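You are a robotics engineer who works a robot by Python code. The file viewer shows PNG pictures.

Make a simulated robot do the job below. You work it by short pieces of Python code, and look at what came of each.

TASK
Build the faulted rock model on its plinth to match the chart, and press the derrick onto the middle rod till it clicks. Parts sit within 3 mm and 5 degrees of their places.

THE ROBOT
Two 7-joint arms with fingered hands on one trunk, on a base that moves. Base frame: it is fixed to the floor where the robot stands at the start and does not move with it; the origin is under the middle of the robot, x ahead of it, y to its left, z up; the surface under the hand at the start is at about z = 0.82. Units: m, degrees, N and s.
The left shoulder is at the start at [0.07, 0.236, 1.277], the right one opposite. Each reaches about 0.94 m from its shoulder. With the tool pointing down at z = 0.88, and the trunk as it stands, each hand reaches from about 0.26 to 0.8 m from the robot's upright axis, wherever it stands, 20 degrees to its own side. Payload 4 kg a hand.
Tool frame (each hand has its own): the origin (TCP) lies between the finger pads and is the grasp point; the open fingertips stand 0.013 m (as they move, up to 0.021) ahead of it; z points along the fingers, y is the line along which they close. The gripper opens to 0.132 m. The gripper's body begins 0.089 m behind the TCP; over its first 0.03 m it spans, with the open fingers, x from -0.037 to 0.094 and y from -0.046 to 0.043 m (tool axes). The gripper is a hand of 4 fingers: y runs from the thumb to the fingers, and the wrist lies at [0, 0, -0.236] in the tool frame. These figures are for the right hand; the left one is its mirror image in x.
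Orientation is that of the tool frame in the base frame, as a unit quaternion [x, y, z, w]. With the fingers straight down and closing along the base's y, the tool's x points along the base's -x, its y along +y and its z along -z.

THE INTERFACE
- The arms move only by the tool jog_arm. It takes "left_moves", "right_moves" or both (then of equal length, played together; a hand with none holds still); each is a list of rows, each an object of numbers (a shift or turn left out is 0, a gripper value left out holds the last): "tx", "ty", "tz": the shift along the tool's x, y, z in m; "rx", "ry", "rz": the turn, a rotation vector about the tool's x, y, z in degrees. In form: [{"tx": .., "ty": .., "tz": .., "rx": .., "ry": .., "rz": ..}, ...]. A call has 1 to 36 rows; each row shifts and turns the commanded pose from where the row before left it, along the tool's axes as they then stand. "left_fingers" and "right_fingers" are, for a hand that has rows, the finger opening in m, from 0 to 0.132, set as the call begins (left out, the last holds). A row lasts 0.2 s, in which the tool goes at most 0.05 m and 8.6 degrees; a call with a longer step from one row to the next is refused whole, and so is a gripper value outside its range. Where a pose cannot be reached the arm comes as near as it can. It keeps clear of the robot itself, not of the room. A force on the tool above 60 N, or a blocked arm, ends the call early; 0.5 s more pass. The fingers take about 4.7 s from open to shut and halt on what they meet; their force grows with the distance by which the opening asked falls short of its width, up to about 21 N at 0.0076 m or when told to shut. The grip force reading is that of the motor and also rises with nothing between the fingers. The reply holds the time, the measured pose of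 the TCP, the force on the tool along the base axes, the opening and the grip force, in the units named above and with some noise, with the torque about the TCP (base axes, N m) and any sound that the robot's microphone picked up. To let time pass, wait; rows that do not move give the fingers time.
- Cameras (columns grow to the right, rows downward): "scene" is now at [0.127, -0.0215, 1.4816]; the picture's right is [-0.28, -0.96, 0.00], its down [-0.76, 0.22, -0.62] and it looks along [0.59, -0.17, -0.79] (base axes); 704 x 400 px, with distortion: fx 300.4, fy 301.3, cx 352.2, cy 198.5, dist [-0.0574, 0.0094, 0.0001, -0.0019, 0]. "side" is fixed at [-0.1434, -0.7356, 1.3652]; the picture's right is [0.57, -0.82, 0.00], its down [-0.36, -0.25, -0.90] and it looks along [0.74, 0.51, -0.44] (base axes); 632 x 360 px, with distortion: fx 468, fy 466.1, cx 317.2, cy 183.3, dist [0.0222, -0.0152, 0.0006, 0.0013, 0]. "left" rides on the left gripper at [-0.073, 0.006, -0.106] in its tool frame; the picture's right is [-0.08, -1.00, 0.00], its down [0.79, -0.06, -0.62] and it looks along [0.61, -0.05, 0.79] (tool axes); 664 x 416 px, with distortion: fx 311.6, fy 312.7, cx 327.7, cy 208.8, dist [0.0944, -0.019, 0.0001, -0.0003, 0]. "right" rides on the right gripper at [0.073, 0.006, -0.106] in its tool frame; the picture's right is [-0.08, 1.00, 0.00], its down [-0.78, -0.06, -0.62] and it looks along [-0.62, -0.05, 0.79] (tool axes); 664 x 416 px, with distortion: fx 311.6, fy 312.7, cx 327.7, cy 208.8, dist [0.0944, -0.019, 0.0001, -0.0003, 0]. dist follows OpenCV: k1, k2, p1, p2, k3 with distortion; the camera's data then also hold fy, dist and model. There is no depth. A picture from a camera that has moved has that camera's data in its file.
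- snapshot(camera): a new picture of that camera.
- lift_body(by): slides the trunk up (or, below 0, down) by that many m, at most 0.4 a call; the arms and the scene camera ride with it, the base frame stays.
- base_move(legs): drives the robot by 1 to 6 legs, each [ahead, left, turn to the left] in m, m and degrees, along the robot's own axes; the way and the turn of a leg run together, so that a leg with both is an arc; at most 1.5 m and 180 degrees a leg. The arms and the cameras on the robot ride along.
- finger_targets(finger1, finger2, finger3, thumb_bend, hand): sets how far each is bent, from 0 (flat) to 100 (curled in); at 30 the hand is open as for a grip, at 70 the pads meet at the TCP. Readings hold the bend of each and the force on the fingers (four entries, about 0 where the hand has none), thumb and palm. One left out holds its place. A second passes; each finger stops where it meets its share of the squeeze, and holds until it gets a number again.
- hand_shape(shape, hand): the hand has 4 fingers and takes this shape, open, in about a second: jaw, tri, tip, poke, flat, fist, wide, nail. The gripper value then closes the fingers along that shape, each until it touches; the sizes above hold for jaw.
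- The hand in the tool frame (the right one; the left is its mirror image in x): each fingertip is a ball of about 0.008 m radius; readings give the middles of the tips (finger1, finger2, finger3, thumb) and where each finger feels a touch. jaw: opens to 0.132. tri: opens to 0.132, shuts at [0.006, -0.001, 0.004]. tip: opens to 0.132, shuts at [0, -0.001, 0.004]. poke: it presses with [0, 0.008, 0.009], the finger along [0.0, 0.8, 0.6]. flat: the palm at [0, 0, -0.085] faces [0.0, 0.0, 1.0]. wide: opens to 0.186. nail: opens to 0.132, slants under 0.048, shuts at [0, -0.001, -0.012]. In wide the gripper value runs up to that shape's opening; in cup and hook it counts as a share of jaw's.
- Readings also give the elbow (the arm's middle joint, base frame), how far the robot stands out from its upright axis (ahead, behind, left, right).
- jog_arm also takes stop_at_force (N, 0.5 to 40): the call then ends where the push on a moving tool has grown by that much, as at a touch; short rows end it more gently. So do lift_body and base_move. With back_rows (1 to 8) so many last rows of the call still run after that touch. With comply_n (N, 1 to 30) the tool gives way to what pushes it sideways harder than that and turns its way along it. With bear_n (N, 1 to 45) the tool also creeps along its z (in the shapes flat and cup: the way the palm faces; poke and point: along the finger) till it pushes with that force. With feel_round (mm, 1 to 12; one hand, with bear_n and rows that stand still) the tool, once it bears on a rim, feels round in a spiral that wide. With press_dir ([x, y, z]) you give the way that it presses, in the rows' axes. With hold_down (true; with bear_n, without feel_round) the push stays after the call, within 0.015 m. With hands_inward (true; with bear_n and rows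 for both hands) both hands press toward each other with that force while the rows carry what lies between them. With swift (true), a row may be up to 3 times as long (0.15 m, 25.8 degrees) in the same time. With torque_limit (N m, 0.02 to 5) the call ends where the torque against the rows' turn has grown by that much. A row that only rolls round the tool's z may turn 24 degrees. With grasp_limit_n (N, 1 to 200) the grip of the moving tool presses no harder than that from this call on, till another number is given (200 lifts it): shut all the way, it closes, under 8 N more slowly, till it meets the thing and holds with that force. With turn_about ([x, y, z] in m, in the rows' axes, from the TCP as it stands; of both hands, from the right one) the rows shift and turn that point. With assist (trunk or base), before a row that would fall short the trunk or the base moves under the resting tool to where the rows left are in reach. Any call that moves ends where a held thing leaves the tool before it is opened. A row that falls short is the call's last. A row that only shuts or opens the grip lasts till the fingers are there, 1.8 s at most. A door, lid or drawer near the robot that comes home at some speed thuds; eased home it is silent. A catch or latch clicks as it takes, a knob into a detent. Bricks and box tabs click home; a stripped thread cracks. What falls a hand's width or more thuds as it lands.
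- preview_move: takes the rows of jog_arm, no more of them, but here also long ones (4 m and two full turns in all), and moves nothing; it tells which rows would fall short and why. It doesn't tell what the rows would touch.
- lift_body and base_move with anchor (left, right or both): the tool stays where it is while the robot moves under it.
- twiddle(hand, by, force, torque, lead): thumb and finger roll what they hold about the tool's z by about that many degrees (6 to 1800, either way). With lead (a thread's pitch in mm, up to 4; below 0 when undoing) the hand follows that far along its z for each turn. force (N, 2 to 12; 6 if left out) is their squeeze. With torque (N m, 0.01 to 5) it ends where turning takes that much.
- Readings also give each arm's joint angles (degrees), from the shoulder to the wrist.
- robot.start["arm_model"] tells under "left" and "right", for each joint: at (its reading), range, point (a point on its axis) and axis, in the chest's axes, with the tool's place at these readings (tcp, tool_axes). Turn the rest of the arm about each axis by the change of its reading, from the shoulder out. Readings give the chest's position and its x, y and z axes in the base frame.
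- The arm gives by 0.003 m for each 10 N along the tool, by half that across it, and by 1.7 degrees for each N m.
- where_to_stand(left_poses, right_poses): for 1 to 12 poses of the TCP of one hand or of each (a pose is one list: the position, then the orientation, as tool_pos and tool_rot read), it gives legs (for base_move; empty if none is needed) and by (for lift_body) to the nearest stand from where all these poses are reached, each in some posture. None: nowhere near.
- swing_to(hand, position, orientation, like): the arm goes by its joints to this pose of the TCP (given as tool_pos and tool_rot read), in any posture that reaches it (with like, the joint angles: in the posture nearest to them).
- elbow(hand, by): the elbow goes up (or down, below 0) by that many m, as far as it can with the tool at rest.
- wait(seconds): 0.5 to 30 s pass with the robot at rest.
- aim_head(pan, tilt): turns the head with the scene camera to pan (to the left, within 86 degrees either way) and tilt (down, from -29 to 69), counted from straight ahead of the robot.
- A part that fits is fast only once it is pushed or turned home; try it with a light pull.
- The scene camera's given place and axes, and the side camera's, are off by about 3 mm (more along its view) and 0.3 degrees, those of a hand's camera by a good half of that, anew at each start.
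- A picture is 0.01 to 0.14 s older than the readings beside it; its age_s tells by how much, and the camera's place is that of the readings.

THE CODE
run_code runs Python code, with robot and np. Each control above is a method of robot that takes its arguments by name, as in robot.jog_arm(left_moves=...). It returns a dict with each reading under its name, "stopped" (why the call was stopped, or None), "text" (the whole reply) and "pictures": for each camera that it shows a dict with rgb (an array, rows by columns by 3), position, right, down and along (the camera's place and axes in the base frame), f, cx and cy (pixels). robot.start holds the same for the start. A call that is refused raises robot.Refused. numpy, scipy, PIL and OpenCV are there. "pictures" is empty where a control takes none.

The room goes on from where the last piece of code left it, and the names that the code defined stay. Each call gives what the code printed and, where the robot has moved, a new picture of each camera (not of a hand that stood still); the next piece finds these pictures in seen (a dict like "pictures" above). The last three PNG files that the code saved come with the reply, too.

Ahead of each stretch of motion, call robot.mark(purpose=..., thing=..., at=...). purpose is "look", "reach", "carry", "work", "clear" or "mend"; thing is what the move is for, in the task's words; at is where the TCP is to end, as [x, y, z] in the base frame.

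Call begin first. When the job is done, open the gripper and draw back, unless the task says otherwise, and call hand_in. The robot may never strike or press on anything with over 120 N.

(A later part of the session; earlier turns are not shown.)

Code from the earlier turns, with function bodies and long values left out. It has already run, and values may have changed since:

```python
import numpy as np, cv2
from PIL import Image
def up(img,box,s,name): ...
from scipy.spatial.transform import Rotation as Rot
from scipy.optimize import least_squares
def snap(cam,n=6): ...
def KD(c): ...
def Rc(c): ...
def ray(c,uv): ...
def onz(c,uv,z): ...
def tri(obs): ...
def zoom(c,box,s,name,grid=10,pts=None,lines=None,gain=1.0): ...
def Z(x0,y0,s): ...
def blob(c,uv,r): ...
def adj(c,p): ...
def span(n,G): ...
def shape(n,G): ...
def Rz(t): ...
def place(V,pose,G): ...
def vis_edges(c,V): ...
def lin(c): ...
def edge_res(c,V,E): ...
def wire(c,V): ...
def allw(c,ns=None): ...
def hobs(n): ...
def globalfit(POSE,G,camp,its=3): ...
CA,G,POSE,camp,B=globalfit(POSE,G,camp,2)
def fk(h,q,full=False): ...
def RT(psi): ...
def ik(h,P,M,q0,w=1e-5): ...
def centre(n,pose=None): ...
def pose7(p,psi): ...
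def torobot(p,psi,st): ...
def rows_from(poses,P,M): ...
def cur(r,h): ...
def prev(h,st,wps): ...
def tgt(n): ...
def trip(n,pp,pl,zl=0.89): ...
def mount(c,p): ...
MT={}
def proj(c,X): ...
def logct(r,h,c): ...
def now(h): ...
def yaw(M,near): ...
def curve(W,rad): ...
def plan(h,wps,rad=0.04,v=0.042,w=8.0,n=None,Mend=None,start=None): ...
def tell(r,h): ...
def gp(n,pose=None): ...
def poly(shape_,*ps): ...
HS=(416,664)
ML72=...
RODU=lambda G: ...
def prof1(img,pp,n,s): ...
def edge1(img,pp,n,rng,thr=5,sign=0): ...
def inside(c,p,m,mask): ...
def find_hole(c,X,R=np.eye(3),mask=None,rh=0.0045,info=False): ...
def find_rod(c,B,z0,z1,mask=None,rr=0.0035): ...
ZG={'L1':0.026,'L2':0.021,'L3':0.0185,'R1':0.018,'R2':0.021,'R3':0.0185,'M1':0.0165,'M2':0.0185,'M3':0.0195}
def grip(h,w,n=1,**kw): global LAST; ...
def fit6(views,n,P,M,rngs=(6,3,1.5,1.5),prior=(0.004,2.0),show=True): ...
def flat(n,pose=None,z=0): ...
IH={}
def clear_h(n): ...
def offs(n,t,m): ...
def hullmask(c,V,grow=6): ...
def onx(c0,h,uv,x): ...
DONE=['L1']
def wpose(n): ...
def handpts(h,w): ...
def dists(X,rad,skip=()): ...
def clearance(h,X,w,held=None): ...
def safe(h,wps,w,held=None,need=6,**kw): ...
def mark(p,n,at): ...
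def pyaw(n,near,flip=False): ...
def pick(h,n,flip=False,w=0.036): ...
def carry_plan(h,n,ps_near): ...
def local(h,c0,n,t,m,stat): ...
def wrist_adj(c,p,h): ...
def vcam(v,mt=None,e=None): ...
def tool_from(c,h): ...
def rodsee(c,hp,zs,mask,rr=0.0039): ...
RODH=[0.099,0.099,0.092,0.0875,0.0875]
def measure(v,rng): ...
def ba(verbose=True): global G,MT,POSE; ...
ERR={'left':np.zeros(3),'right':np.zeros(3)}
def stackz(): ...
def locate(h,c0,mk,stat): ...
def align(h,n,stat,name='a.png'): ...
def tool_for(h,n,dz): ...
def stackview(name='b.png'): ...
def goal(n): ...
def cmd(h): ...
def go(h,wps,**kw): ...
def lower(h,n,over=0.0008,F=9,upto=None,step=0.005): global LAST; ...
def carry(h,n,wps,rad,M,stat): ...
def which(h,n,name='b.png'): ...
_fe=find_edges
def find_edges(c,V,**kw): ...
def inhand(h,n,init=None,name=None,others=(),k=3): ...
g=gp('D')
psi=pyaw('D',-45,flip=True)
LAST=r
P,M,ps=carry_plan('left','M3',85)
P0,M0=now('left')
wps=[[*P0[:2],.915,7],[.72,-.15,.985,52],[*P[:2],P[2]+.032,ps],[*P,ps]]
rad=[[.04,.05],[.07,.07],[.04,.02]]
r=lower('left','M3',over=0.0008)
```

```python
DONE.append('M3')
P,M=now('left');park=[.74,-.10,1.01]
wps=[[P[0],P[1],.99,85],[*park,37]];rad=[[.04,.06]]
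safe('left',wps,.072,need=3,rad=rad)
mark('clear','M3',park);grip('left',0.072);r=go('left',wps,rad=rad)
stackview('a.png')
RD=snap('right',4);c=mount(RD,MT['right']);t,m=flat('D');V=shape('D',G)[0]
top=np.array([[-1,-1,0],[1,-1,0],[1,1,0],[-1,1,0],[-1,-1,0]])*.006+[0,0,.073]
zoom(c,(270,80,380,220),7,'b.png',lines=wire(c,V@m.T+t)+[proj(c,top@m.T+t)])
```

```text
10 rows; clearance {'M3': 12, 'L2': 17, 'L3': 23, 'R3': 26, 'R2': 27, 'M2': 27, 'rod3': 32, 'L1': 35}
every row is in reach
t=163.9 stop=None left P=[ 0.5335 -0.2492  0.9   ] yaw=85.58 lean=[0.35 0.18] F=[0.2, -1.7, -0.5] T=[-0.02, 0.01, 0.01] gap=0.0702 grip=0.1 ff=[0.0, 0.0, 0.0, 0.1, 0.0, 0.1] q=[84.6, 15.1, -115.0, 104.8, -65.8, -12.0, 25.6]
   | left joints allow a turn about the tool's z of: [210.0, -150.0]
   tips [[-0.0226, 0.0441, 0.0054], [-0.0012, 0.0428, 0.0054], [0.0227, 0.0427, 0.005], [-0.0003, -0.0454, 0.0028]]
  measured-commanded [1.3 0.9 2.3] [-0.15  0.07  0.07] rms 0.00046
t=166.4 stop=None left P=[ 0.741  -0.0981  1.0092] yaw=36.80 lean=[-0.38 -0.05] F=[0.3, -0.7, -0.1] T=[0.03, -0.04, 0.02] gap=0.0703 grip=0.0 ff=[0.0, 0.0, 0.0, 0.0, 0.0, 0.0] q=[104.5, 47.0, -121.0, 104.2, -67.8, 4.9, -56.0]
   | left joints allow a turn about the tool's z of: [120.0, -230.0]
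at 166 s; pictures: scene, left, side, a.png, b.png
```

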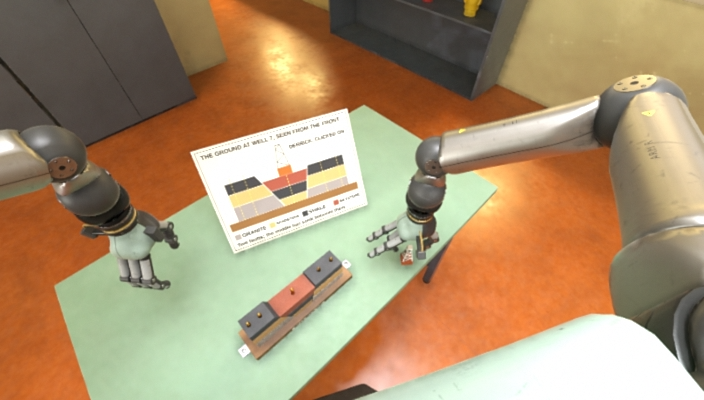

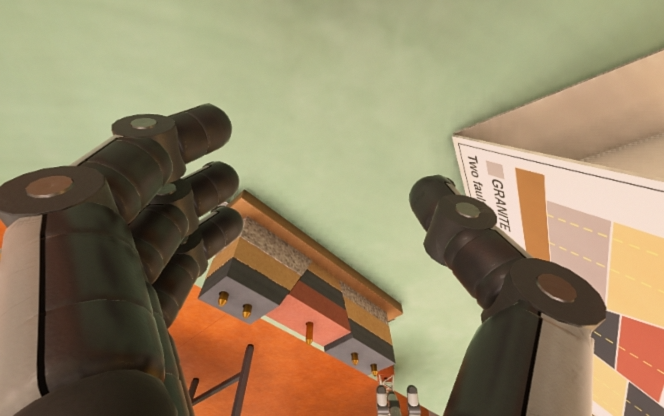

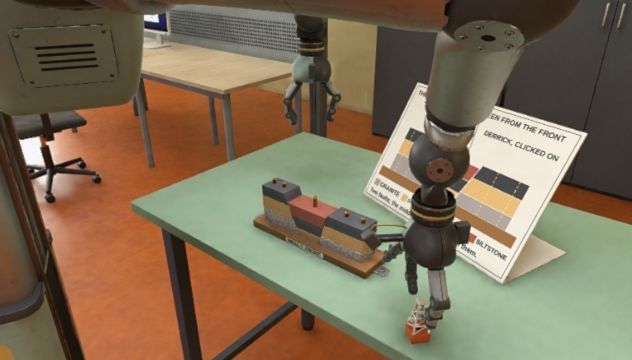

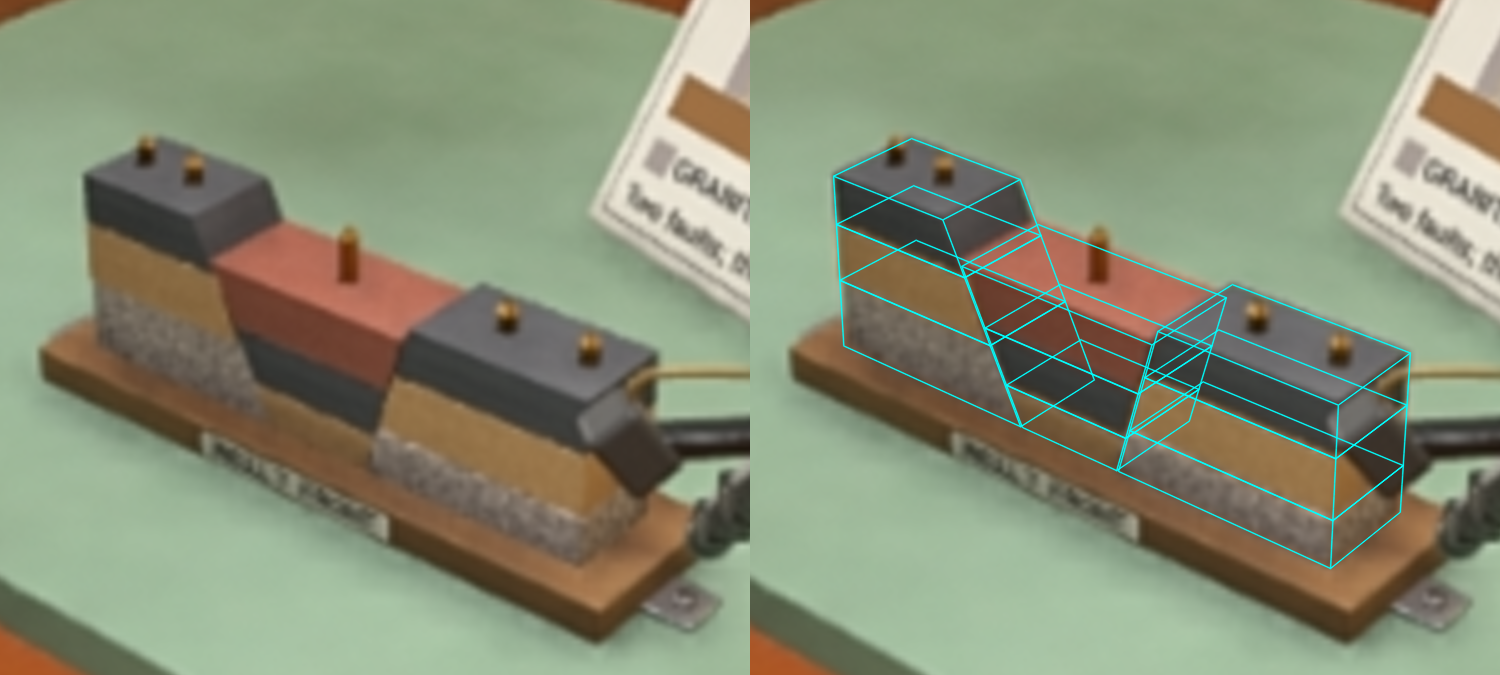

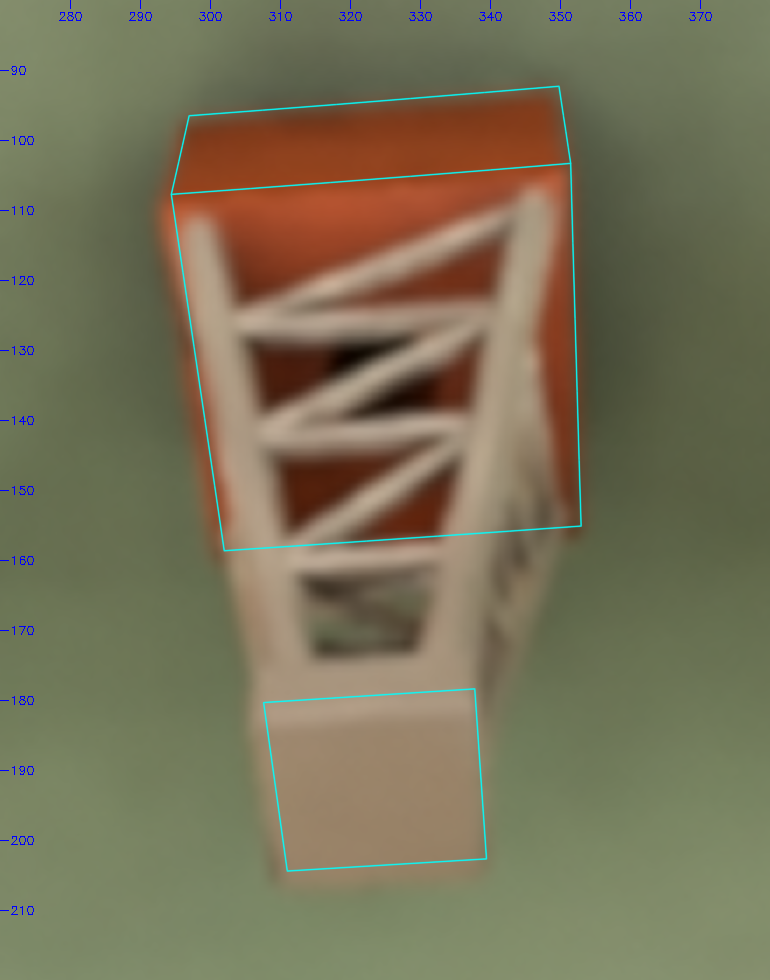

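```python
G['dW']=0.0298;G['dT']=0.0175
psi=pyaw('D',-45,flip=True);g=gp('D')+(RT(psi)@[-0.0005,0.0008,0])[:2]
mark('reach','D',[*g,G['zt']+ZG['D']]);r=go('right',[[*g,G['zt']+ZG['D']+.0003,psi]],v=0.02);assert r['stopped'] is None
RE=snap('right',3);c=mount(RE,MT['right']);t,m=flat('D');P,M=tool_from(RE,'right');print('derrick in tool',(M.T@(t-P)*1e3).round(1))
assert np.abs((M.T@(t-P))[:2]).max()<0.0035
r=grip('right',0.0)
RF=snap('right',4);c2=mount(RF,MT['right']);top=np.array([[-1,-1,0],[1,-1,0],[1,1,0],[-1,1,0],[-1,-1,0]])*.0062+[0,0,.0745]
Image.fromarray(np.hstack([zoom(k,(240,120,410,340),4,None,lines=wire(k,V@m.T+t)+[proj(k,top@m.T+t)]) for k in (c,c2)])).save('b.png');print(r.get('right_touch'))
```

```text
measured-commanded [ 0.8 -0.8  0.8] [-0.06  0.02 -0.05] rms 0.00047
t=167.8 stop=None right P=[ 0.4047 -0.5452  0.8355] yaw=-45.54 lean=[-0.15 -0.06] F=[-0.3, -0.1, -0.6] T=[0.01, -0.02, 0.0] gap=0.0559 grip=0.1 ff=[0.0, 0.0, 0.0, 0.0, 0.0, 0.2] q=[82.1, 43.8, -123.3, 98.1, -52.2, -10.9, 66.0]
   | right joints allow a turn about the tool's z of: [110.0, -240.0]
derrick in tool [ 1.1  0.9 15. ]
t=169.9 stop=None right P=[ 0.4049 -0.545   0.8357] yaw=-45.56 lean=[-0.09 -0.04] F=[-1.5, -0.1, 0.1] T=[0.02, 0.04, -0.01] gap=0.0251 grip=20.6 ff=[0.0, 19.3, 0.0, 0.1, 19.3, 0.0] q=[82.1, 43.9, -123.3, 98.2, -52.2, -10.9, 66.0]
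   | right joints allow a turn about the tool's z of: [110.0, -240.0]
   tips [[0.023, 0.0927, -0.0027], [-0.0004, 0.0182, 0.0053], [-0.0219, 0.0918, -0.0026], [0.0, -0.0223, 0.0028]]
[None, [0.0002, 0.0143, 0.0046], None, [0.0, -0.0157, 0.0027]]
at 170 s; pictures: scene, right, side, b.png
```

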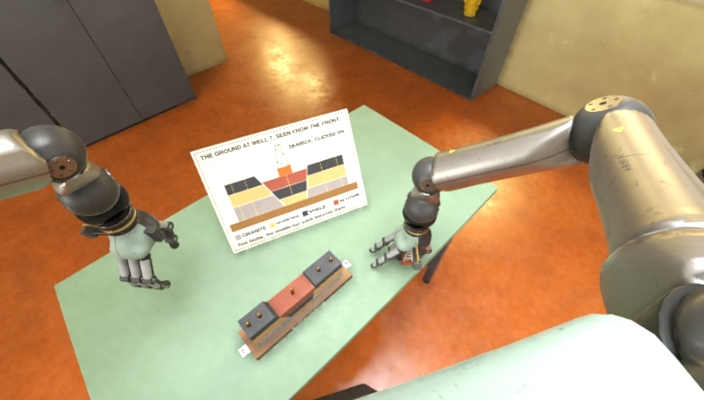

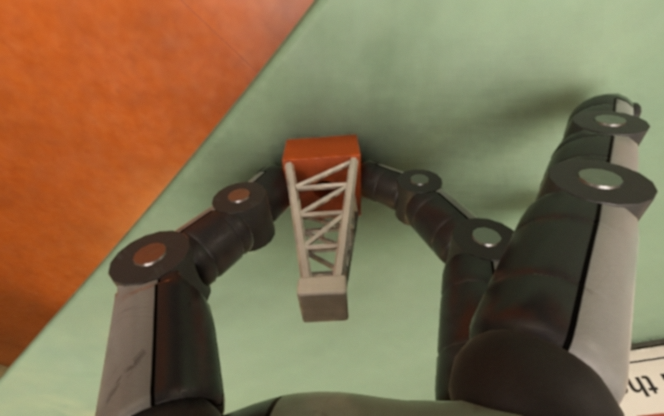

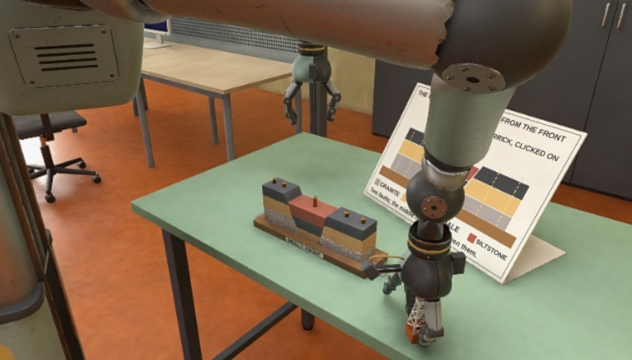

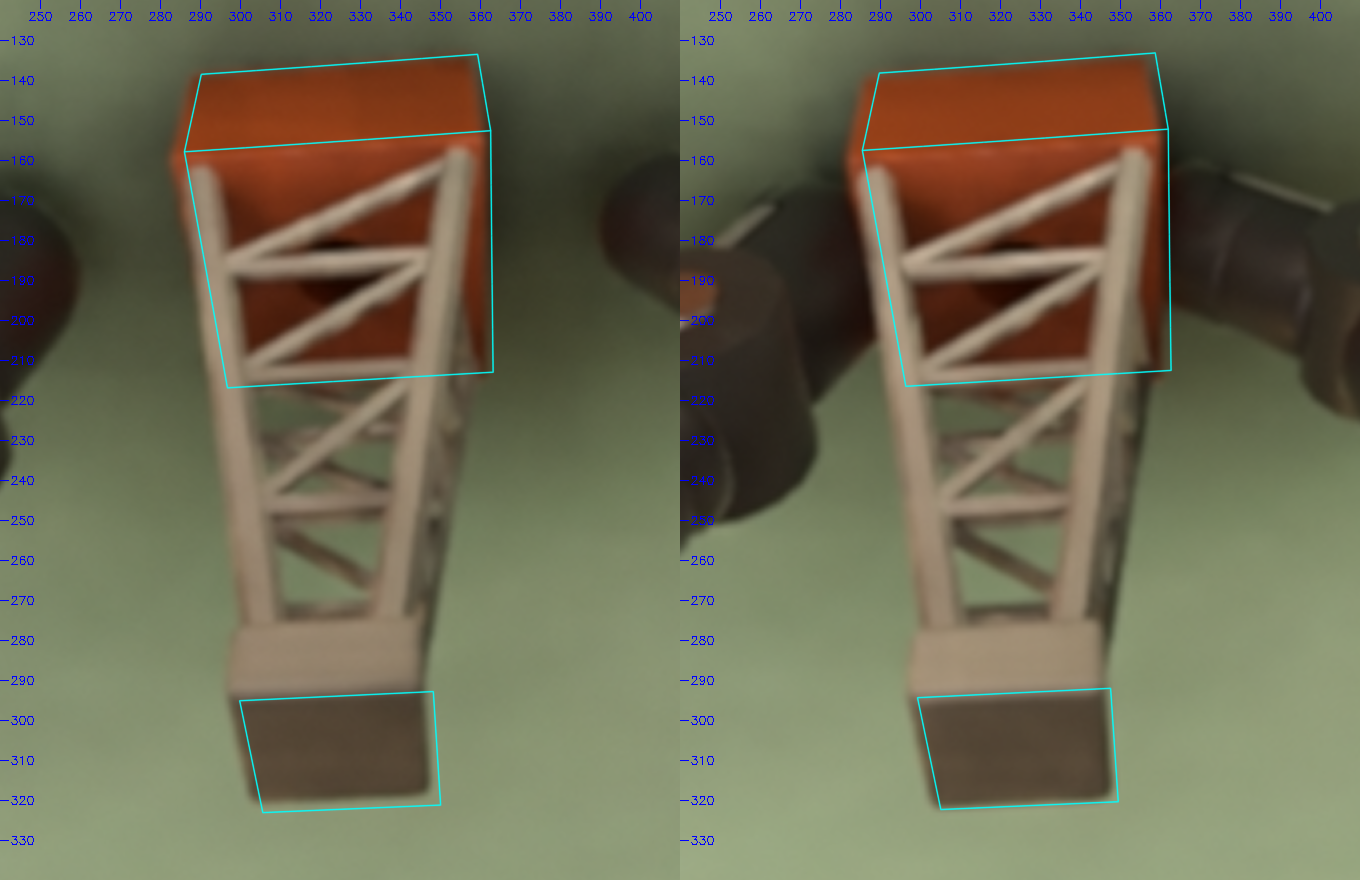

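```python
def box(w,z0,z1): return np.array([[x*w/2,y*w/2,z] for z in(z0,z1) for x,y in((-1,-1),(1,-1),(1,1),(-1,1))])
DG=np.array([0.0298,0.0122,0.0685,0.074])
def dboxes(dg): return [box(dg[0],0,0.0178),box(dg[1],dg[2],dg[3])]
def dedges(c,dg,t,m,rg):
    B=[b@m.T+t for b in dboxes(dg)];E0=_fe(c,B[0],rng=rg,step=2,thr=3);E0=E0[E0[:,0]<4];E1=_fe(c,B[1],rng=rg,step=2,thr=3)
    return [E0,E1[E1[:,1]>=4]]
def dfit(cs,t,m,dg,free=False,rot=2.,rngs=(4,2,1.5,1.5)):
    n=len(cs);p=np.zeros(6*n+4)
    T=lambda p,i:(t+p[6*i:6*i+3],Rot.from_rotvec(p[6*i+3:6*i+6]).as_matrix()@m)
    for rg in rngs:
        Es=[dedges(c,dg+p[-4:],*T(p,i),rg) for i,c in enumerate(cs)]
        def f(p):
            r=[]
            for i,c in enumerate(cs):
                a,b=T(p,i);e=np.concatenate([edge_res(c,B@b.T+a,E)/.4 for B,E in zip(dboxes(dg+p[-4:]),Es[i])]);r+=[np.sign(e)*np.sqrt(2*(np.sqrt(1+e*e)-1)),p[6*i:6*i+3]/[.001,.001,.0004],p[6*i+3:6*i+6]/np.radians([rot,rot,1.])]
            return np.concatenate(r+[p[-4:]/(.001 if free else 1e-7)])
        s=least_squares(f,p,x_scale=.001);p=s.x
    print('  derrick fit',[[len(e) for e in E] for E in Es],np.median(abs(s.fun)).round(2),(p[:-4].reshape(-1,6)*([1e3]*3+[57.3]*3)).round(2).tolist(),((dg+p[-4:])*1e3).round(1))
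    return (*T(p,n-1),dg+p[-4:])
t,m,DG=dfit([mount(RD,MT['right']),mount(RE,MT['right'])],*flat('D'),DG,True,rot=.15)
def dhand(init=None):
    c0=snap('right',4);c=mount(c0,MT['right']);P,M=tool_from(c0,'right')
    t,m=init or (P+M@IH['right'][0],M@IH['right'][1]);t,m,_=dfit([c],t,m,DG);IH['right']=(M.T@(t-P),M.T@m)
    print('  tool',P.round(4),'foot in tool',(IH['right'][0]*1e3).round(1),'axis in tool',np.degrees(IH['right'][1][:2,2]).round(2));return c0,t,m
c0,t,m=dhand((t,m));c=mount(c0,MT['right'])
dw=lambda c,t,m:sum([wire(c,b@m.T+t) for b in dboxes(DG)],[])
zoom(c,(240,120,410,340),4,'b.png',lines=dw(c,t,m))
_hp=handpts
def handpts(h,w):
    H=_hp(h,w)
    if h=='right':
        H=np.vstack([H[15:30],H[45:]]+[np.linspace([x,.1,-.004,.01],[x,.04,-.085,.014],12) for x in(-.023,.023)])
    return H
ERR['right']=np.array([0.0006,-.0005,-.001])
P,M=tool_for('right','D',clear_h('D')+0.011);ps=yaw(M,-95);P0,M0=now('right');print(P,ps,np.degrees(M[:2,2]))
wps=[[*P0[:2],.985,-52],[*P[:2],P[2]+.03,ps],[*P,ps]];rad=[[.09,.09],[.04,.02]]
safe('right',wps,.026,held='D',rad=rad,v=.036)
```

```text
derrick fit [[32, 46], [49, 73]] 0.65 [[0.14, -0.73, -0.0, 0.28, 0.28, 0.01], [-0.4, -0.74, 0.06, 0.25, 0.32, 0.23]] [29.9 12.3 68.5 73.5]
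  derrick fit [[49, 71]] 0.53 [[-0.35, -0.4, 0.36, -0.39, 0.53, -0.35]] [29.9 12.3 68.5 73.5]
  tool [ 0.4049 -0.545   0.8357] foot in tool [ 0.9 -0.7 14.8] axis in tool [-0.47  0.61]
[ 0.5330968  -0.25675865  0.95621292] -94.50303974897264 [ 0.57271936 -0.51493539]
15 rows; clearance {'rod3': 12, 'M3': 37}
every row is in reach
at 170 s; pictures: scene, side, b.png
```

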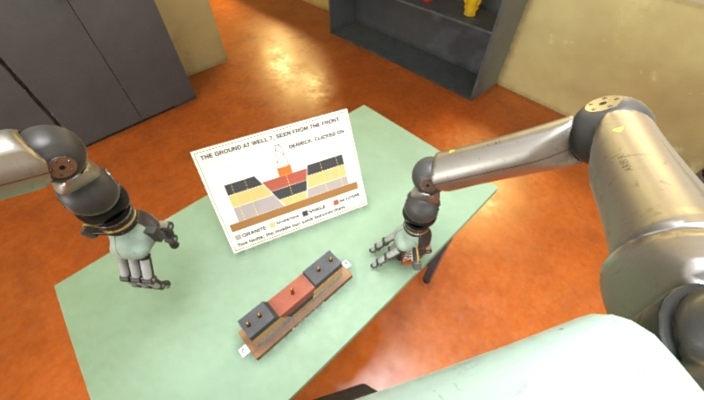

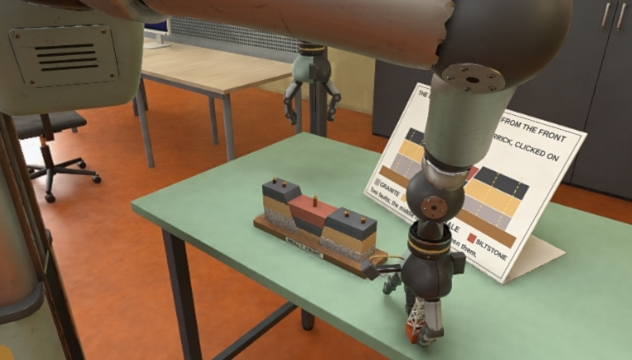

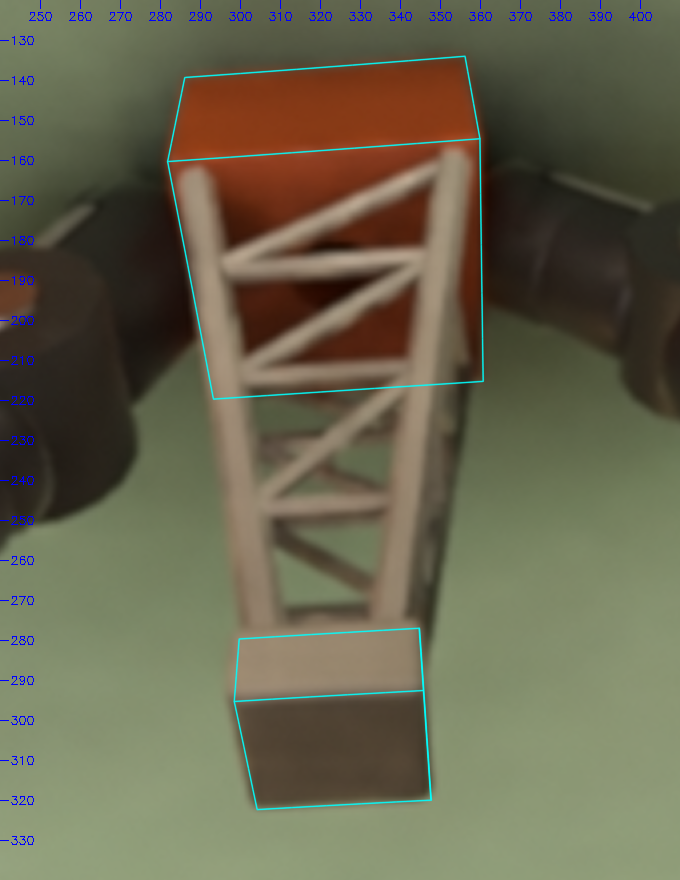

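```python
mark('carry','D',tool_for('right','D',0)[0]);r=go('right',wps,rad=rad,Mend=M,v=0.034);assert r['stopped'] is None
MTIP=poly(HS,[[100,265],[150,222],[205,200],[215,178],[280,155],[290,215],[270,255],[218,285],[228,416],[92,416]],[[360,152],[440,163],[470,205],[520,205],[548,165],[565,95],[650,85],[663,200],[640,416],[228,416],[280,388],[430,388],[435,260],[395,225],[360,205]])
def dalign():
    h='right';c0,t,m=dhand();c=mount(c0,MT[h])
    e,Cv,inf=locate(h,c0,MTIP|hullmask(c,np.vstack(dboxes(DG))@m.T+t),['P','M3','R3','L3'])
    P,M=tool_from(c,h);W=P-0.236*M[:,2];R=Rot.from_rotvec(e[3:]).as_matrix();t2=R@(t-W)+W+e[:3];m2=R@m;ERR[h]=t2-t
    print('  used',inf,'pose error',(ERR[h]*1e3).round(2));d=offs('D',t2,m2)
    cc=wrist_adj(c,e,h);hp=place(shape('P',G)[1],POSE['P'],G);rods=lambda c:[proj(c,[b+[0,0,z0+.001],b+[0,0,z]]) for b,z0,z in zip(hp,stackz(),RODH)]
    sw=lambda c:sum([wire(c,shape(k,G)[0]@wpose(k)[1].T+wpose(k)[0]) for k in('M3','R3','L3')],[])
    A=zoom(cc,(200,0,450,416),2.2,None,grid=50,lines=dw(cc,t2,m2)+sw(cc)+rods(cc))
    l0=snap('left',3);el,_,il=locate('left',l0,ML72,['P','M3','R3','L3']);lc=wrist_adj(mount(l0,MT['left']),el,'left');Bs=[]
    for o,w in ((mount(snap('side',3),MT['side']),30),(lc,45)):
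        u=proj(o,t2)[0].round();bx=(u[0]-w,u[1]-w,u[0]+w,u[1]+w)
        Bs.append(np.hstack([cv2.resize(zoom(o,bx,228/w,None,grid=0,lines=L),(457,457)) for L in (None,dw(o,t2,m2)+rods(o))]))
    Image.fromarray(np.hstack([A[:914],np.vstack(Bs)])).save('a.png');return d
d=dalign()
```

```text
measured-commanded [-0.8 -1.2 -0.4] [-0.05  0.09 -0.09] rms 0.00057
t=173.5 stop=None right P=[ 0.5335 -0.2576  0.9555] yaw=-94.61 lean=[ 0.66 -0.6 ] F=[-0.6, -0.7, 0.1] T=[0.0, 0.05, 0.03] gap=0.0251 grip=21.2 ff=[0.0, 19.4, 0.0, 0.0, 19.5, 0.0] q=[89.0, 3.5, -109.1, 100.0, -71.5, -5.3, 158.7]
   | right joints allow a turn about the tool's z of: [10.0, -350.0]
  derrick fit [[48, 57]] 0.17 [[-0.07, 0.07, -0.22, 0.24, 0.16, -0.15]] [29.9 12.3 68.5 73.5]
  tool [ 0.5335 -0.2576  0.9555] foot in tool [ 0.9 -0.8 15. ] axis in tool [-0.69  0.79]
  used ([82, 26, 22, 31], 0, [0, 0, 0, 0, 0], 0.18) pose error [ 0.21 -0.57 -1.95]
  under-holes off (u,v,z mm) [[0.83, 0.01, 34.44]] rot [ 0.04 -0.03  0.07] tips at 25.3
at 174 s; pictures: scene, right, side, a.png
```

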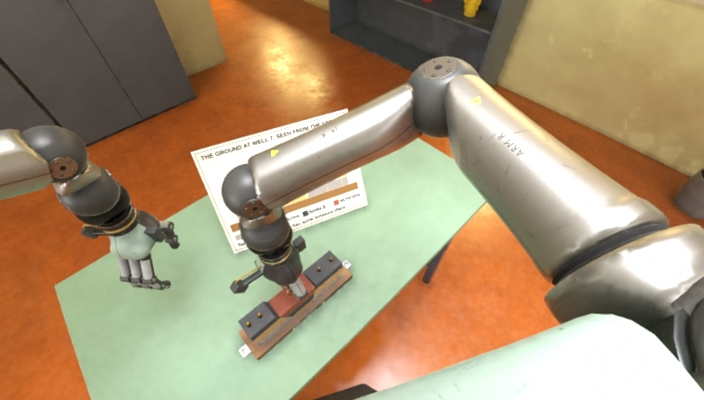

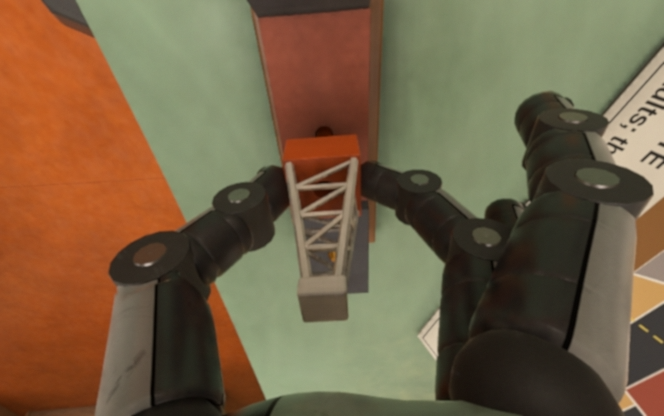

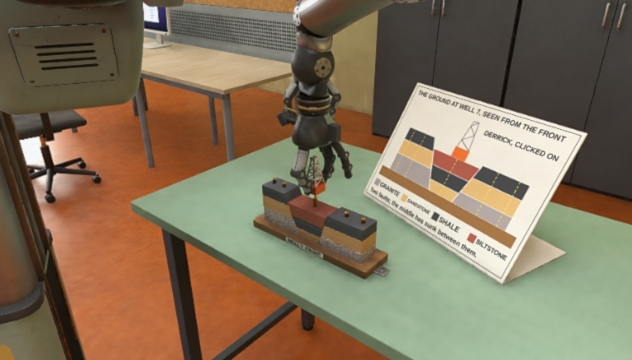

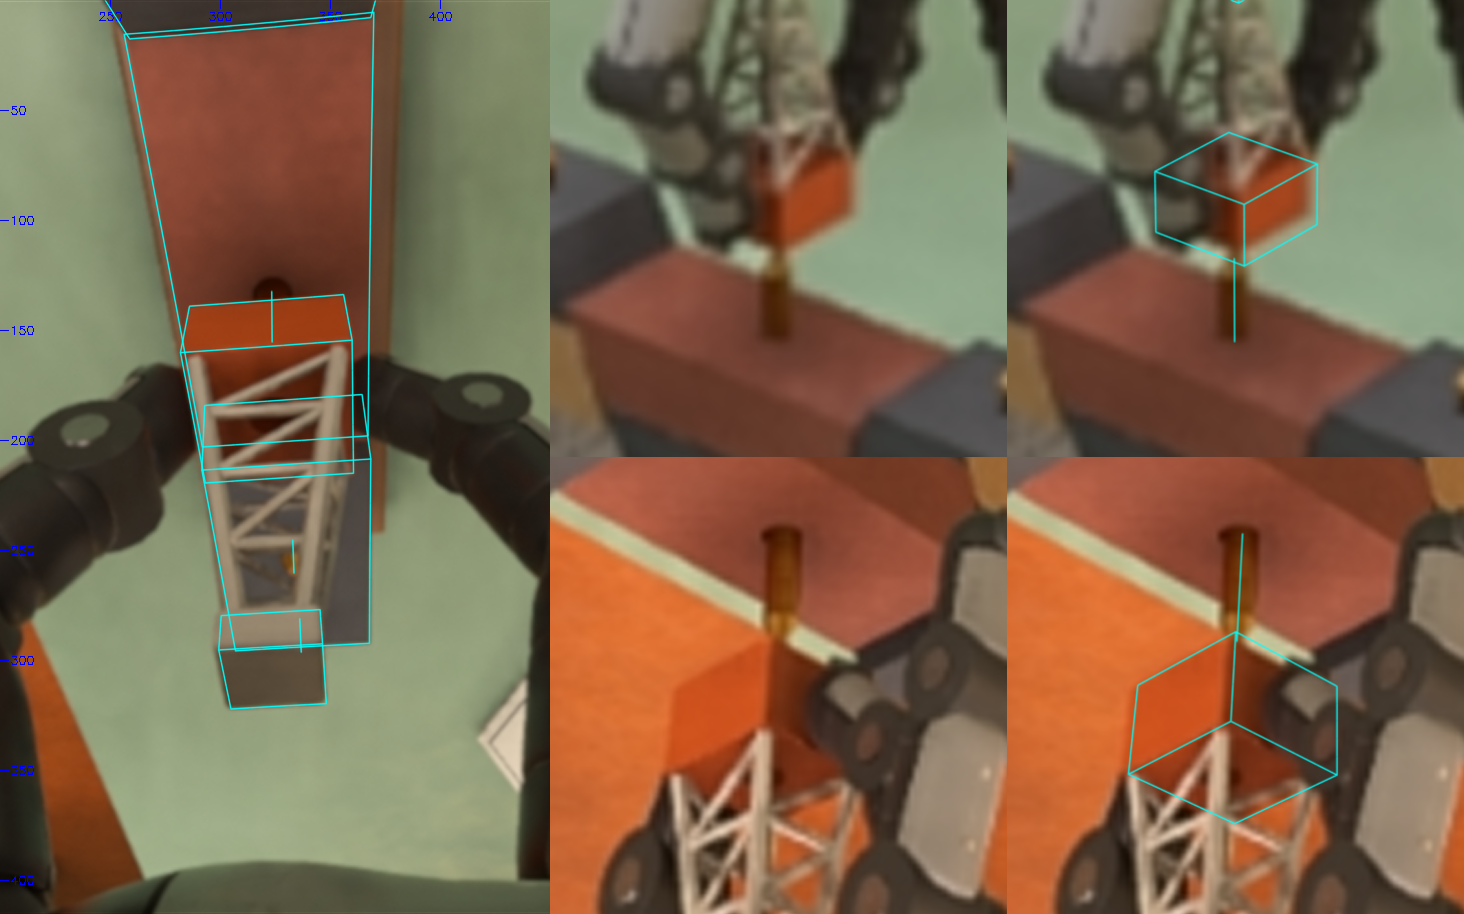

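```python
ERR['right']=ERR['right']+[0,0.0003,0.0011]
r=lower('right','D',over=0.0,F=6,step=0.003)
d=dalign()
```

```text
measured-commanded [ 0.3 -1.3 -0.4] [-0.08 -0.09 -0.14] rms 0.00047
seat [ 0.5335 -0.257   0.92  ] 12 rows; side step [0.1 0.2]
t=176.7 stop=stopped in row 12 (right hand): the force on the tool changed by as much as was asked; the commanded pose now lies on the row's line, as far along as the tool got right P=[ 0.5337 -0.258   0.9217] yaw=-94.06 lean=[ 0.49 -0.63] F=[-1.1, -3.0, -0.7] T=[0.0, 0.0, 0.01] gap=0.025 grip=21.0 ff=[0.1, 19.5, 0.0, 0.0, 20.2, 0.0] q=[86.1, 2.4, -112.3, 96.6, -68.5, -7.4, 156.1]
   | right joints allow a turn about the tool's z of: [20.0, -350.0]
   | heard: snap
   | stopped in row 12 (right hand): the force on the tool changed by as much as was asked; the commanded pose now lies on the row's line, as far along as the tool got
  derrick fit [[49, 52]] 0.33 [[0.03, -0.07, 0.4, 0.44, -0.49, -0.32]] [29.9 12.3 68.5 73.5]
  tool [ 0.5337 -0.258   0.9217] foot in tool [ 0.9 -0.7 14.6] axis in tool [-1.16  0.33]
  used ([80, 48, 40, 37], 0, [0, 0, 0, 0, 0], 0.12) pose error [-0.03 -0.71 -1.19]
  under-holes off (u,v,z mm) [[1.48, 0.07, 1.76]] rot [ 0.33  0.5  -0.05] tips at 25.3
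at 177 s; pictures: scene, right, side, a.png
```

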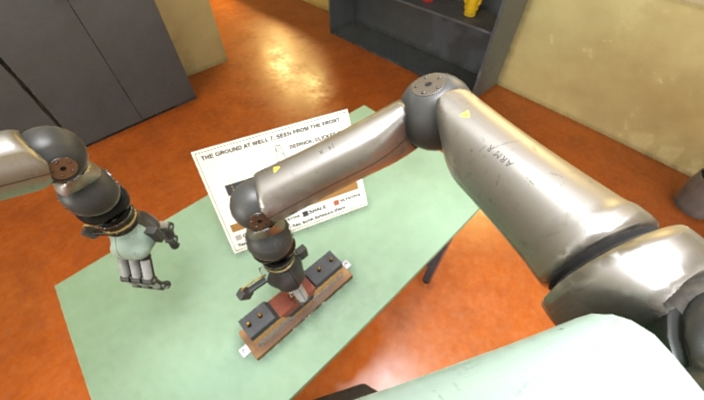

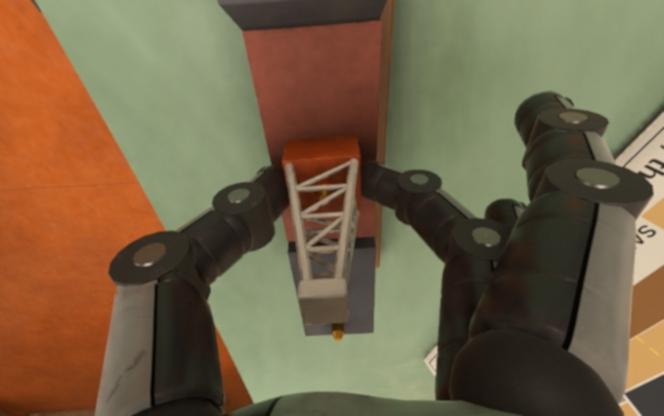

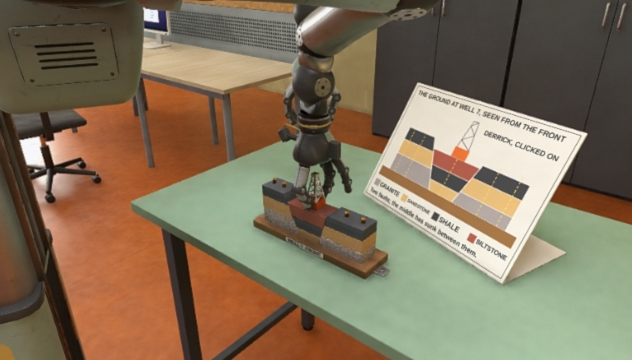

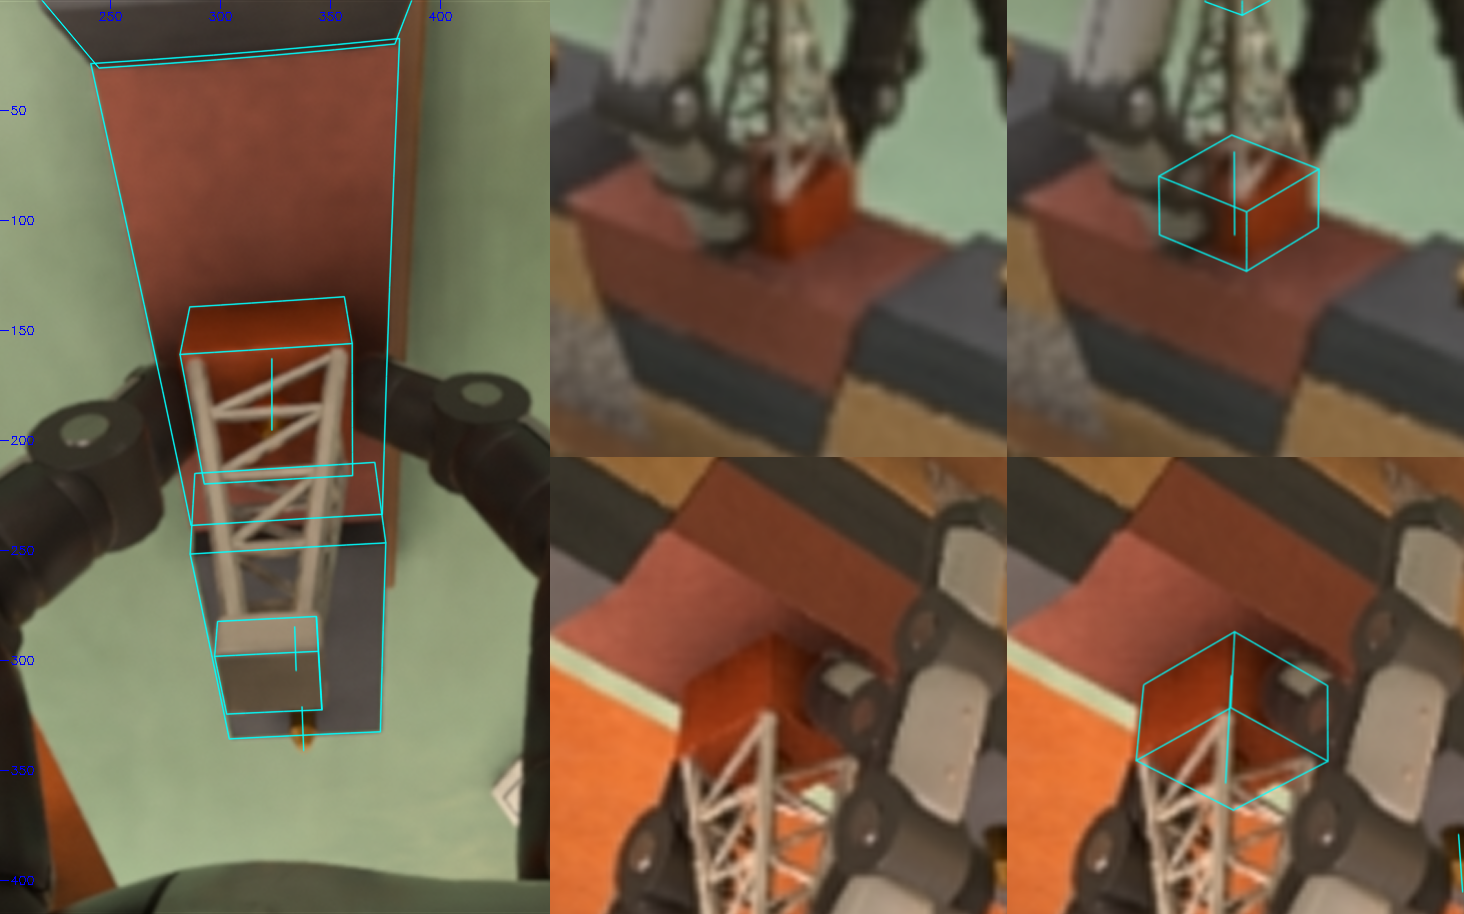

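```python
P0,M0=now('right');mark('work','D',P0-[0,0,0.002])
r=robot.jog_arm(right_moves=[{'tz':0.0}]*4,bear_n=14);LAST=r;tell(r,'right');print(r.get('right_mean force'),r['right_fingertips'],r.get('right_touch'))
d=dalign()
```

```text
t=177.8 stop=None right P=[ 0.5324 -0.2576  0.9199] yaw=-94.11 lean=[ 0.58 -0.73] F=[-4.2, -3.5, 14.9] T=[-0.01, -0.02, 0.0] gap=0.0256 grip=21.5 ff=[0.2, 21.2, 0.1, 0.1, 24.4, 0.0] q=[85.8, 2.3, -112.3, 96.2, -68.4, -7.5, 155.8]
   | right joints allow a turn about the tool's z of: [20.0, -350.0]
[-1.96, -4.64, 12.0] [[0.0226, 0.0794, 0.0029], [-0.0004, 0.0182, 0.0053], [-0.0235, 0.079, 0.0021], [0.0, -0.0223, 0.0028]] [None, [-0.0002, 0.0132, 0.0043], None, [0.0002, -0.0159, 0.0027]]
  derrick fit [[50, 58]] 0.36 [[0.02, -0.06, 1.48, -0.3, 0.2, 0.08]] [29.9 12.3 68.5 73.5]
  tool [ 0.5324 -0.2576  0.9199] foot in tool [ 0.8 -0.7 13.2] axis in tool [-0.85  0.51]
  used ([82, 48, 40, 37], 0, [0, 0, 0, 0, 0], 0.11) pose error [ 1.21 -1.01 -0.92]
  under-holes off (u,v,z mm) [[1.45, -0.01, 1.77]] rot [0.32 0.09 0.01] tips at 25.3
at 178 s; pictures: scene, side, a.png
```

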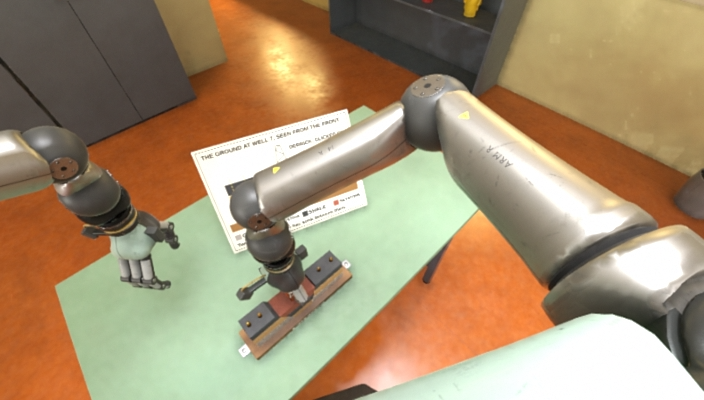

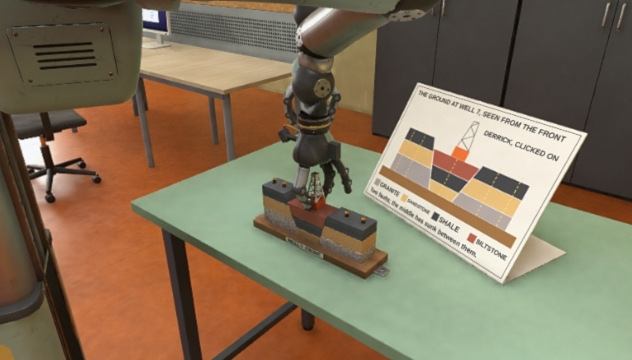

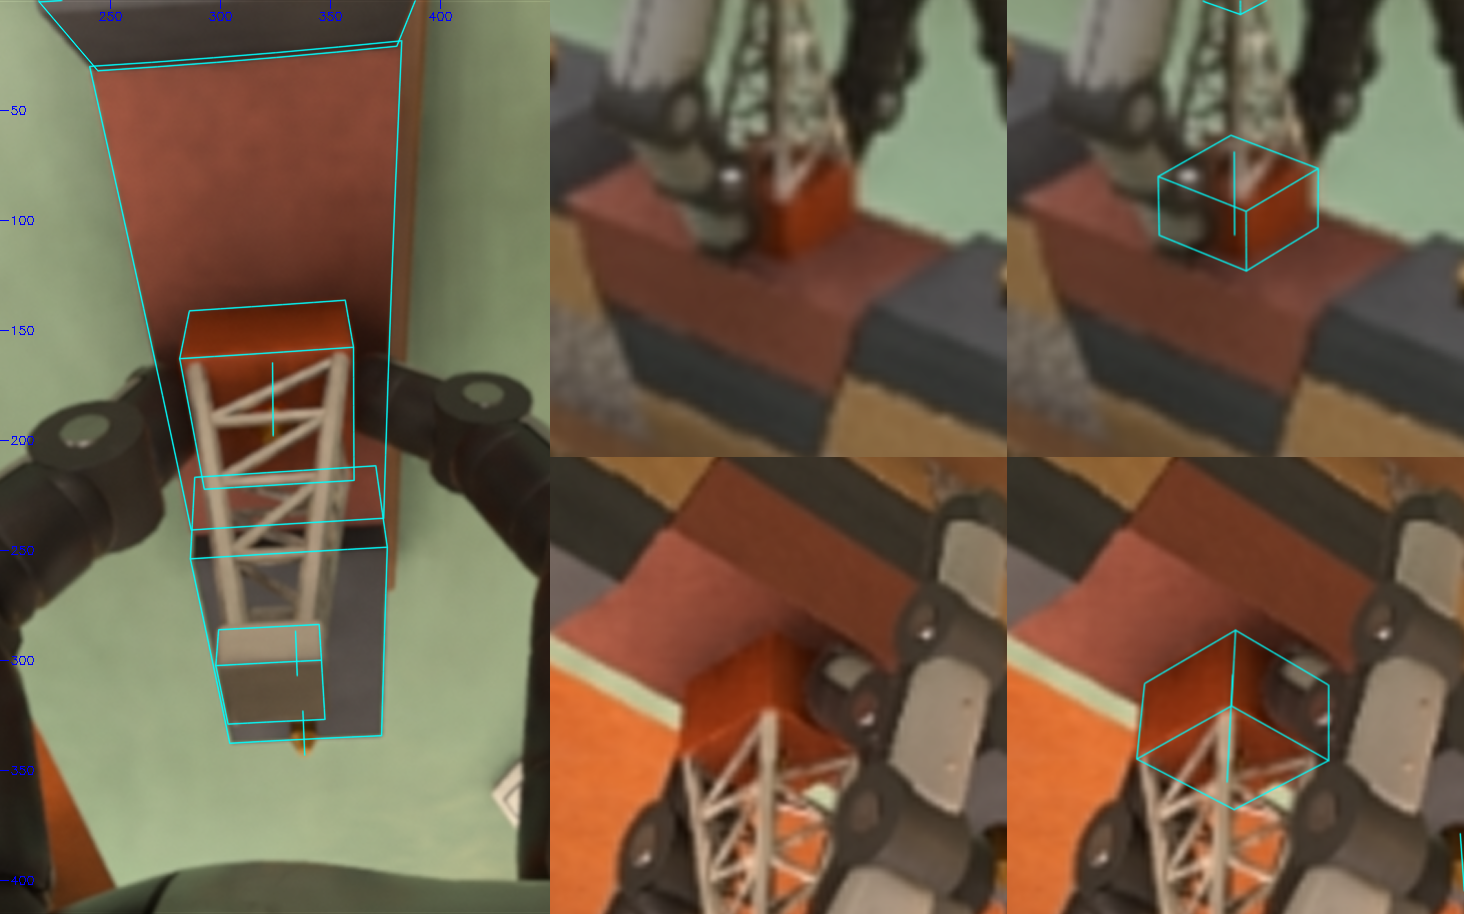

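```python
Pc,Mc=cmd('right');print(Pc,P0);up=float(P0[2]+0.0014-Pc[2]);print(up);assert 0<up<0.01
mark('work','D',P0+[0,0,0.001])
r=robot.jog_arm(right_moves=[{'tz':-up*k} for k in(.35,.3,.2,.15)]+[{'tz':0.}]*3);LAST=r;tell(r,'right');print(r.get('right_mean force'))
d=dalign()
```

```text
measured-commanded [-1.1 -0.9  4.4] [-0.02  0.13  0.17] rms 0.00049
[ 0.53350344 -0.25664795  0.91550821] [ 0.53373607 -0.25799881  0.92169616]
0.007587951631815137
t=179.2 stop=None right P=[ 0.5335 -0.2568  0.922 ] yaw=-94.17 lean=[ 0.58 -0.68] F=[-0.4, -4.3, -4.5] T=[0.02, -0.05, 0.02] gap=0.0249 grip=21.0 ff=[0.1, 19.5, 0.1, 0.0, 19.2, 0.0] q=[85.9, 2.5, -112.0, 96.8, -68.8, -7.7, 156.3]
   | right joints allow a turn about the tool's z of: [20.0, -350.0]
[-0.32, -3.79, -3.67]
  derrick fit [[51, 31]] 0.41 [[0.37, 0.97, -0.01, 2.18, -0.36, 0.77]] [29.9 12.3 68.5 73.5]
  tool [ 0.5335 -0.2568  0.922 ] foot in tool [ 1.8 -0.4 13.2] axis in tool [-3.05  0.33]
  used ([80, 47, 29, 14], 0, [0, 0, 0, 0, 0], 0.16) pose error [ 0.16 -0.66 -1.08]
  under-holes off (u,v,z mm) [[-0.68, 0.25, 3.6]] rot [0.39 2.23 0.72] tips at 25.3
at 179 s; pictures: scene, side, a.png
```

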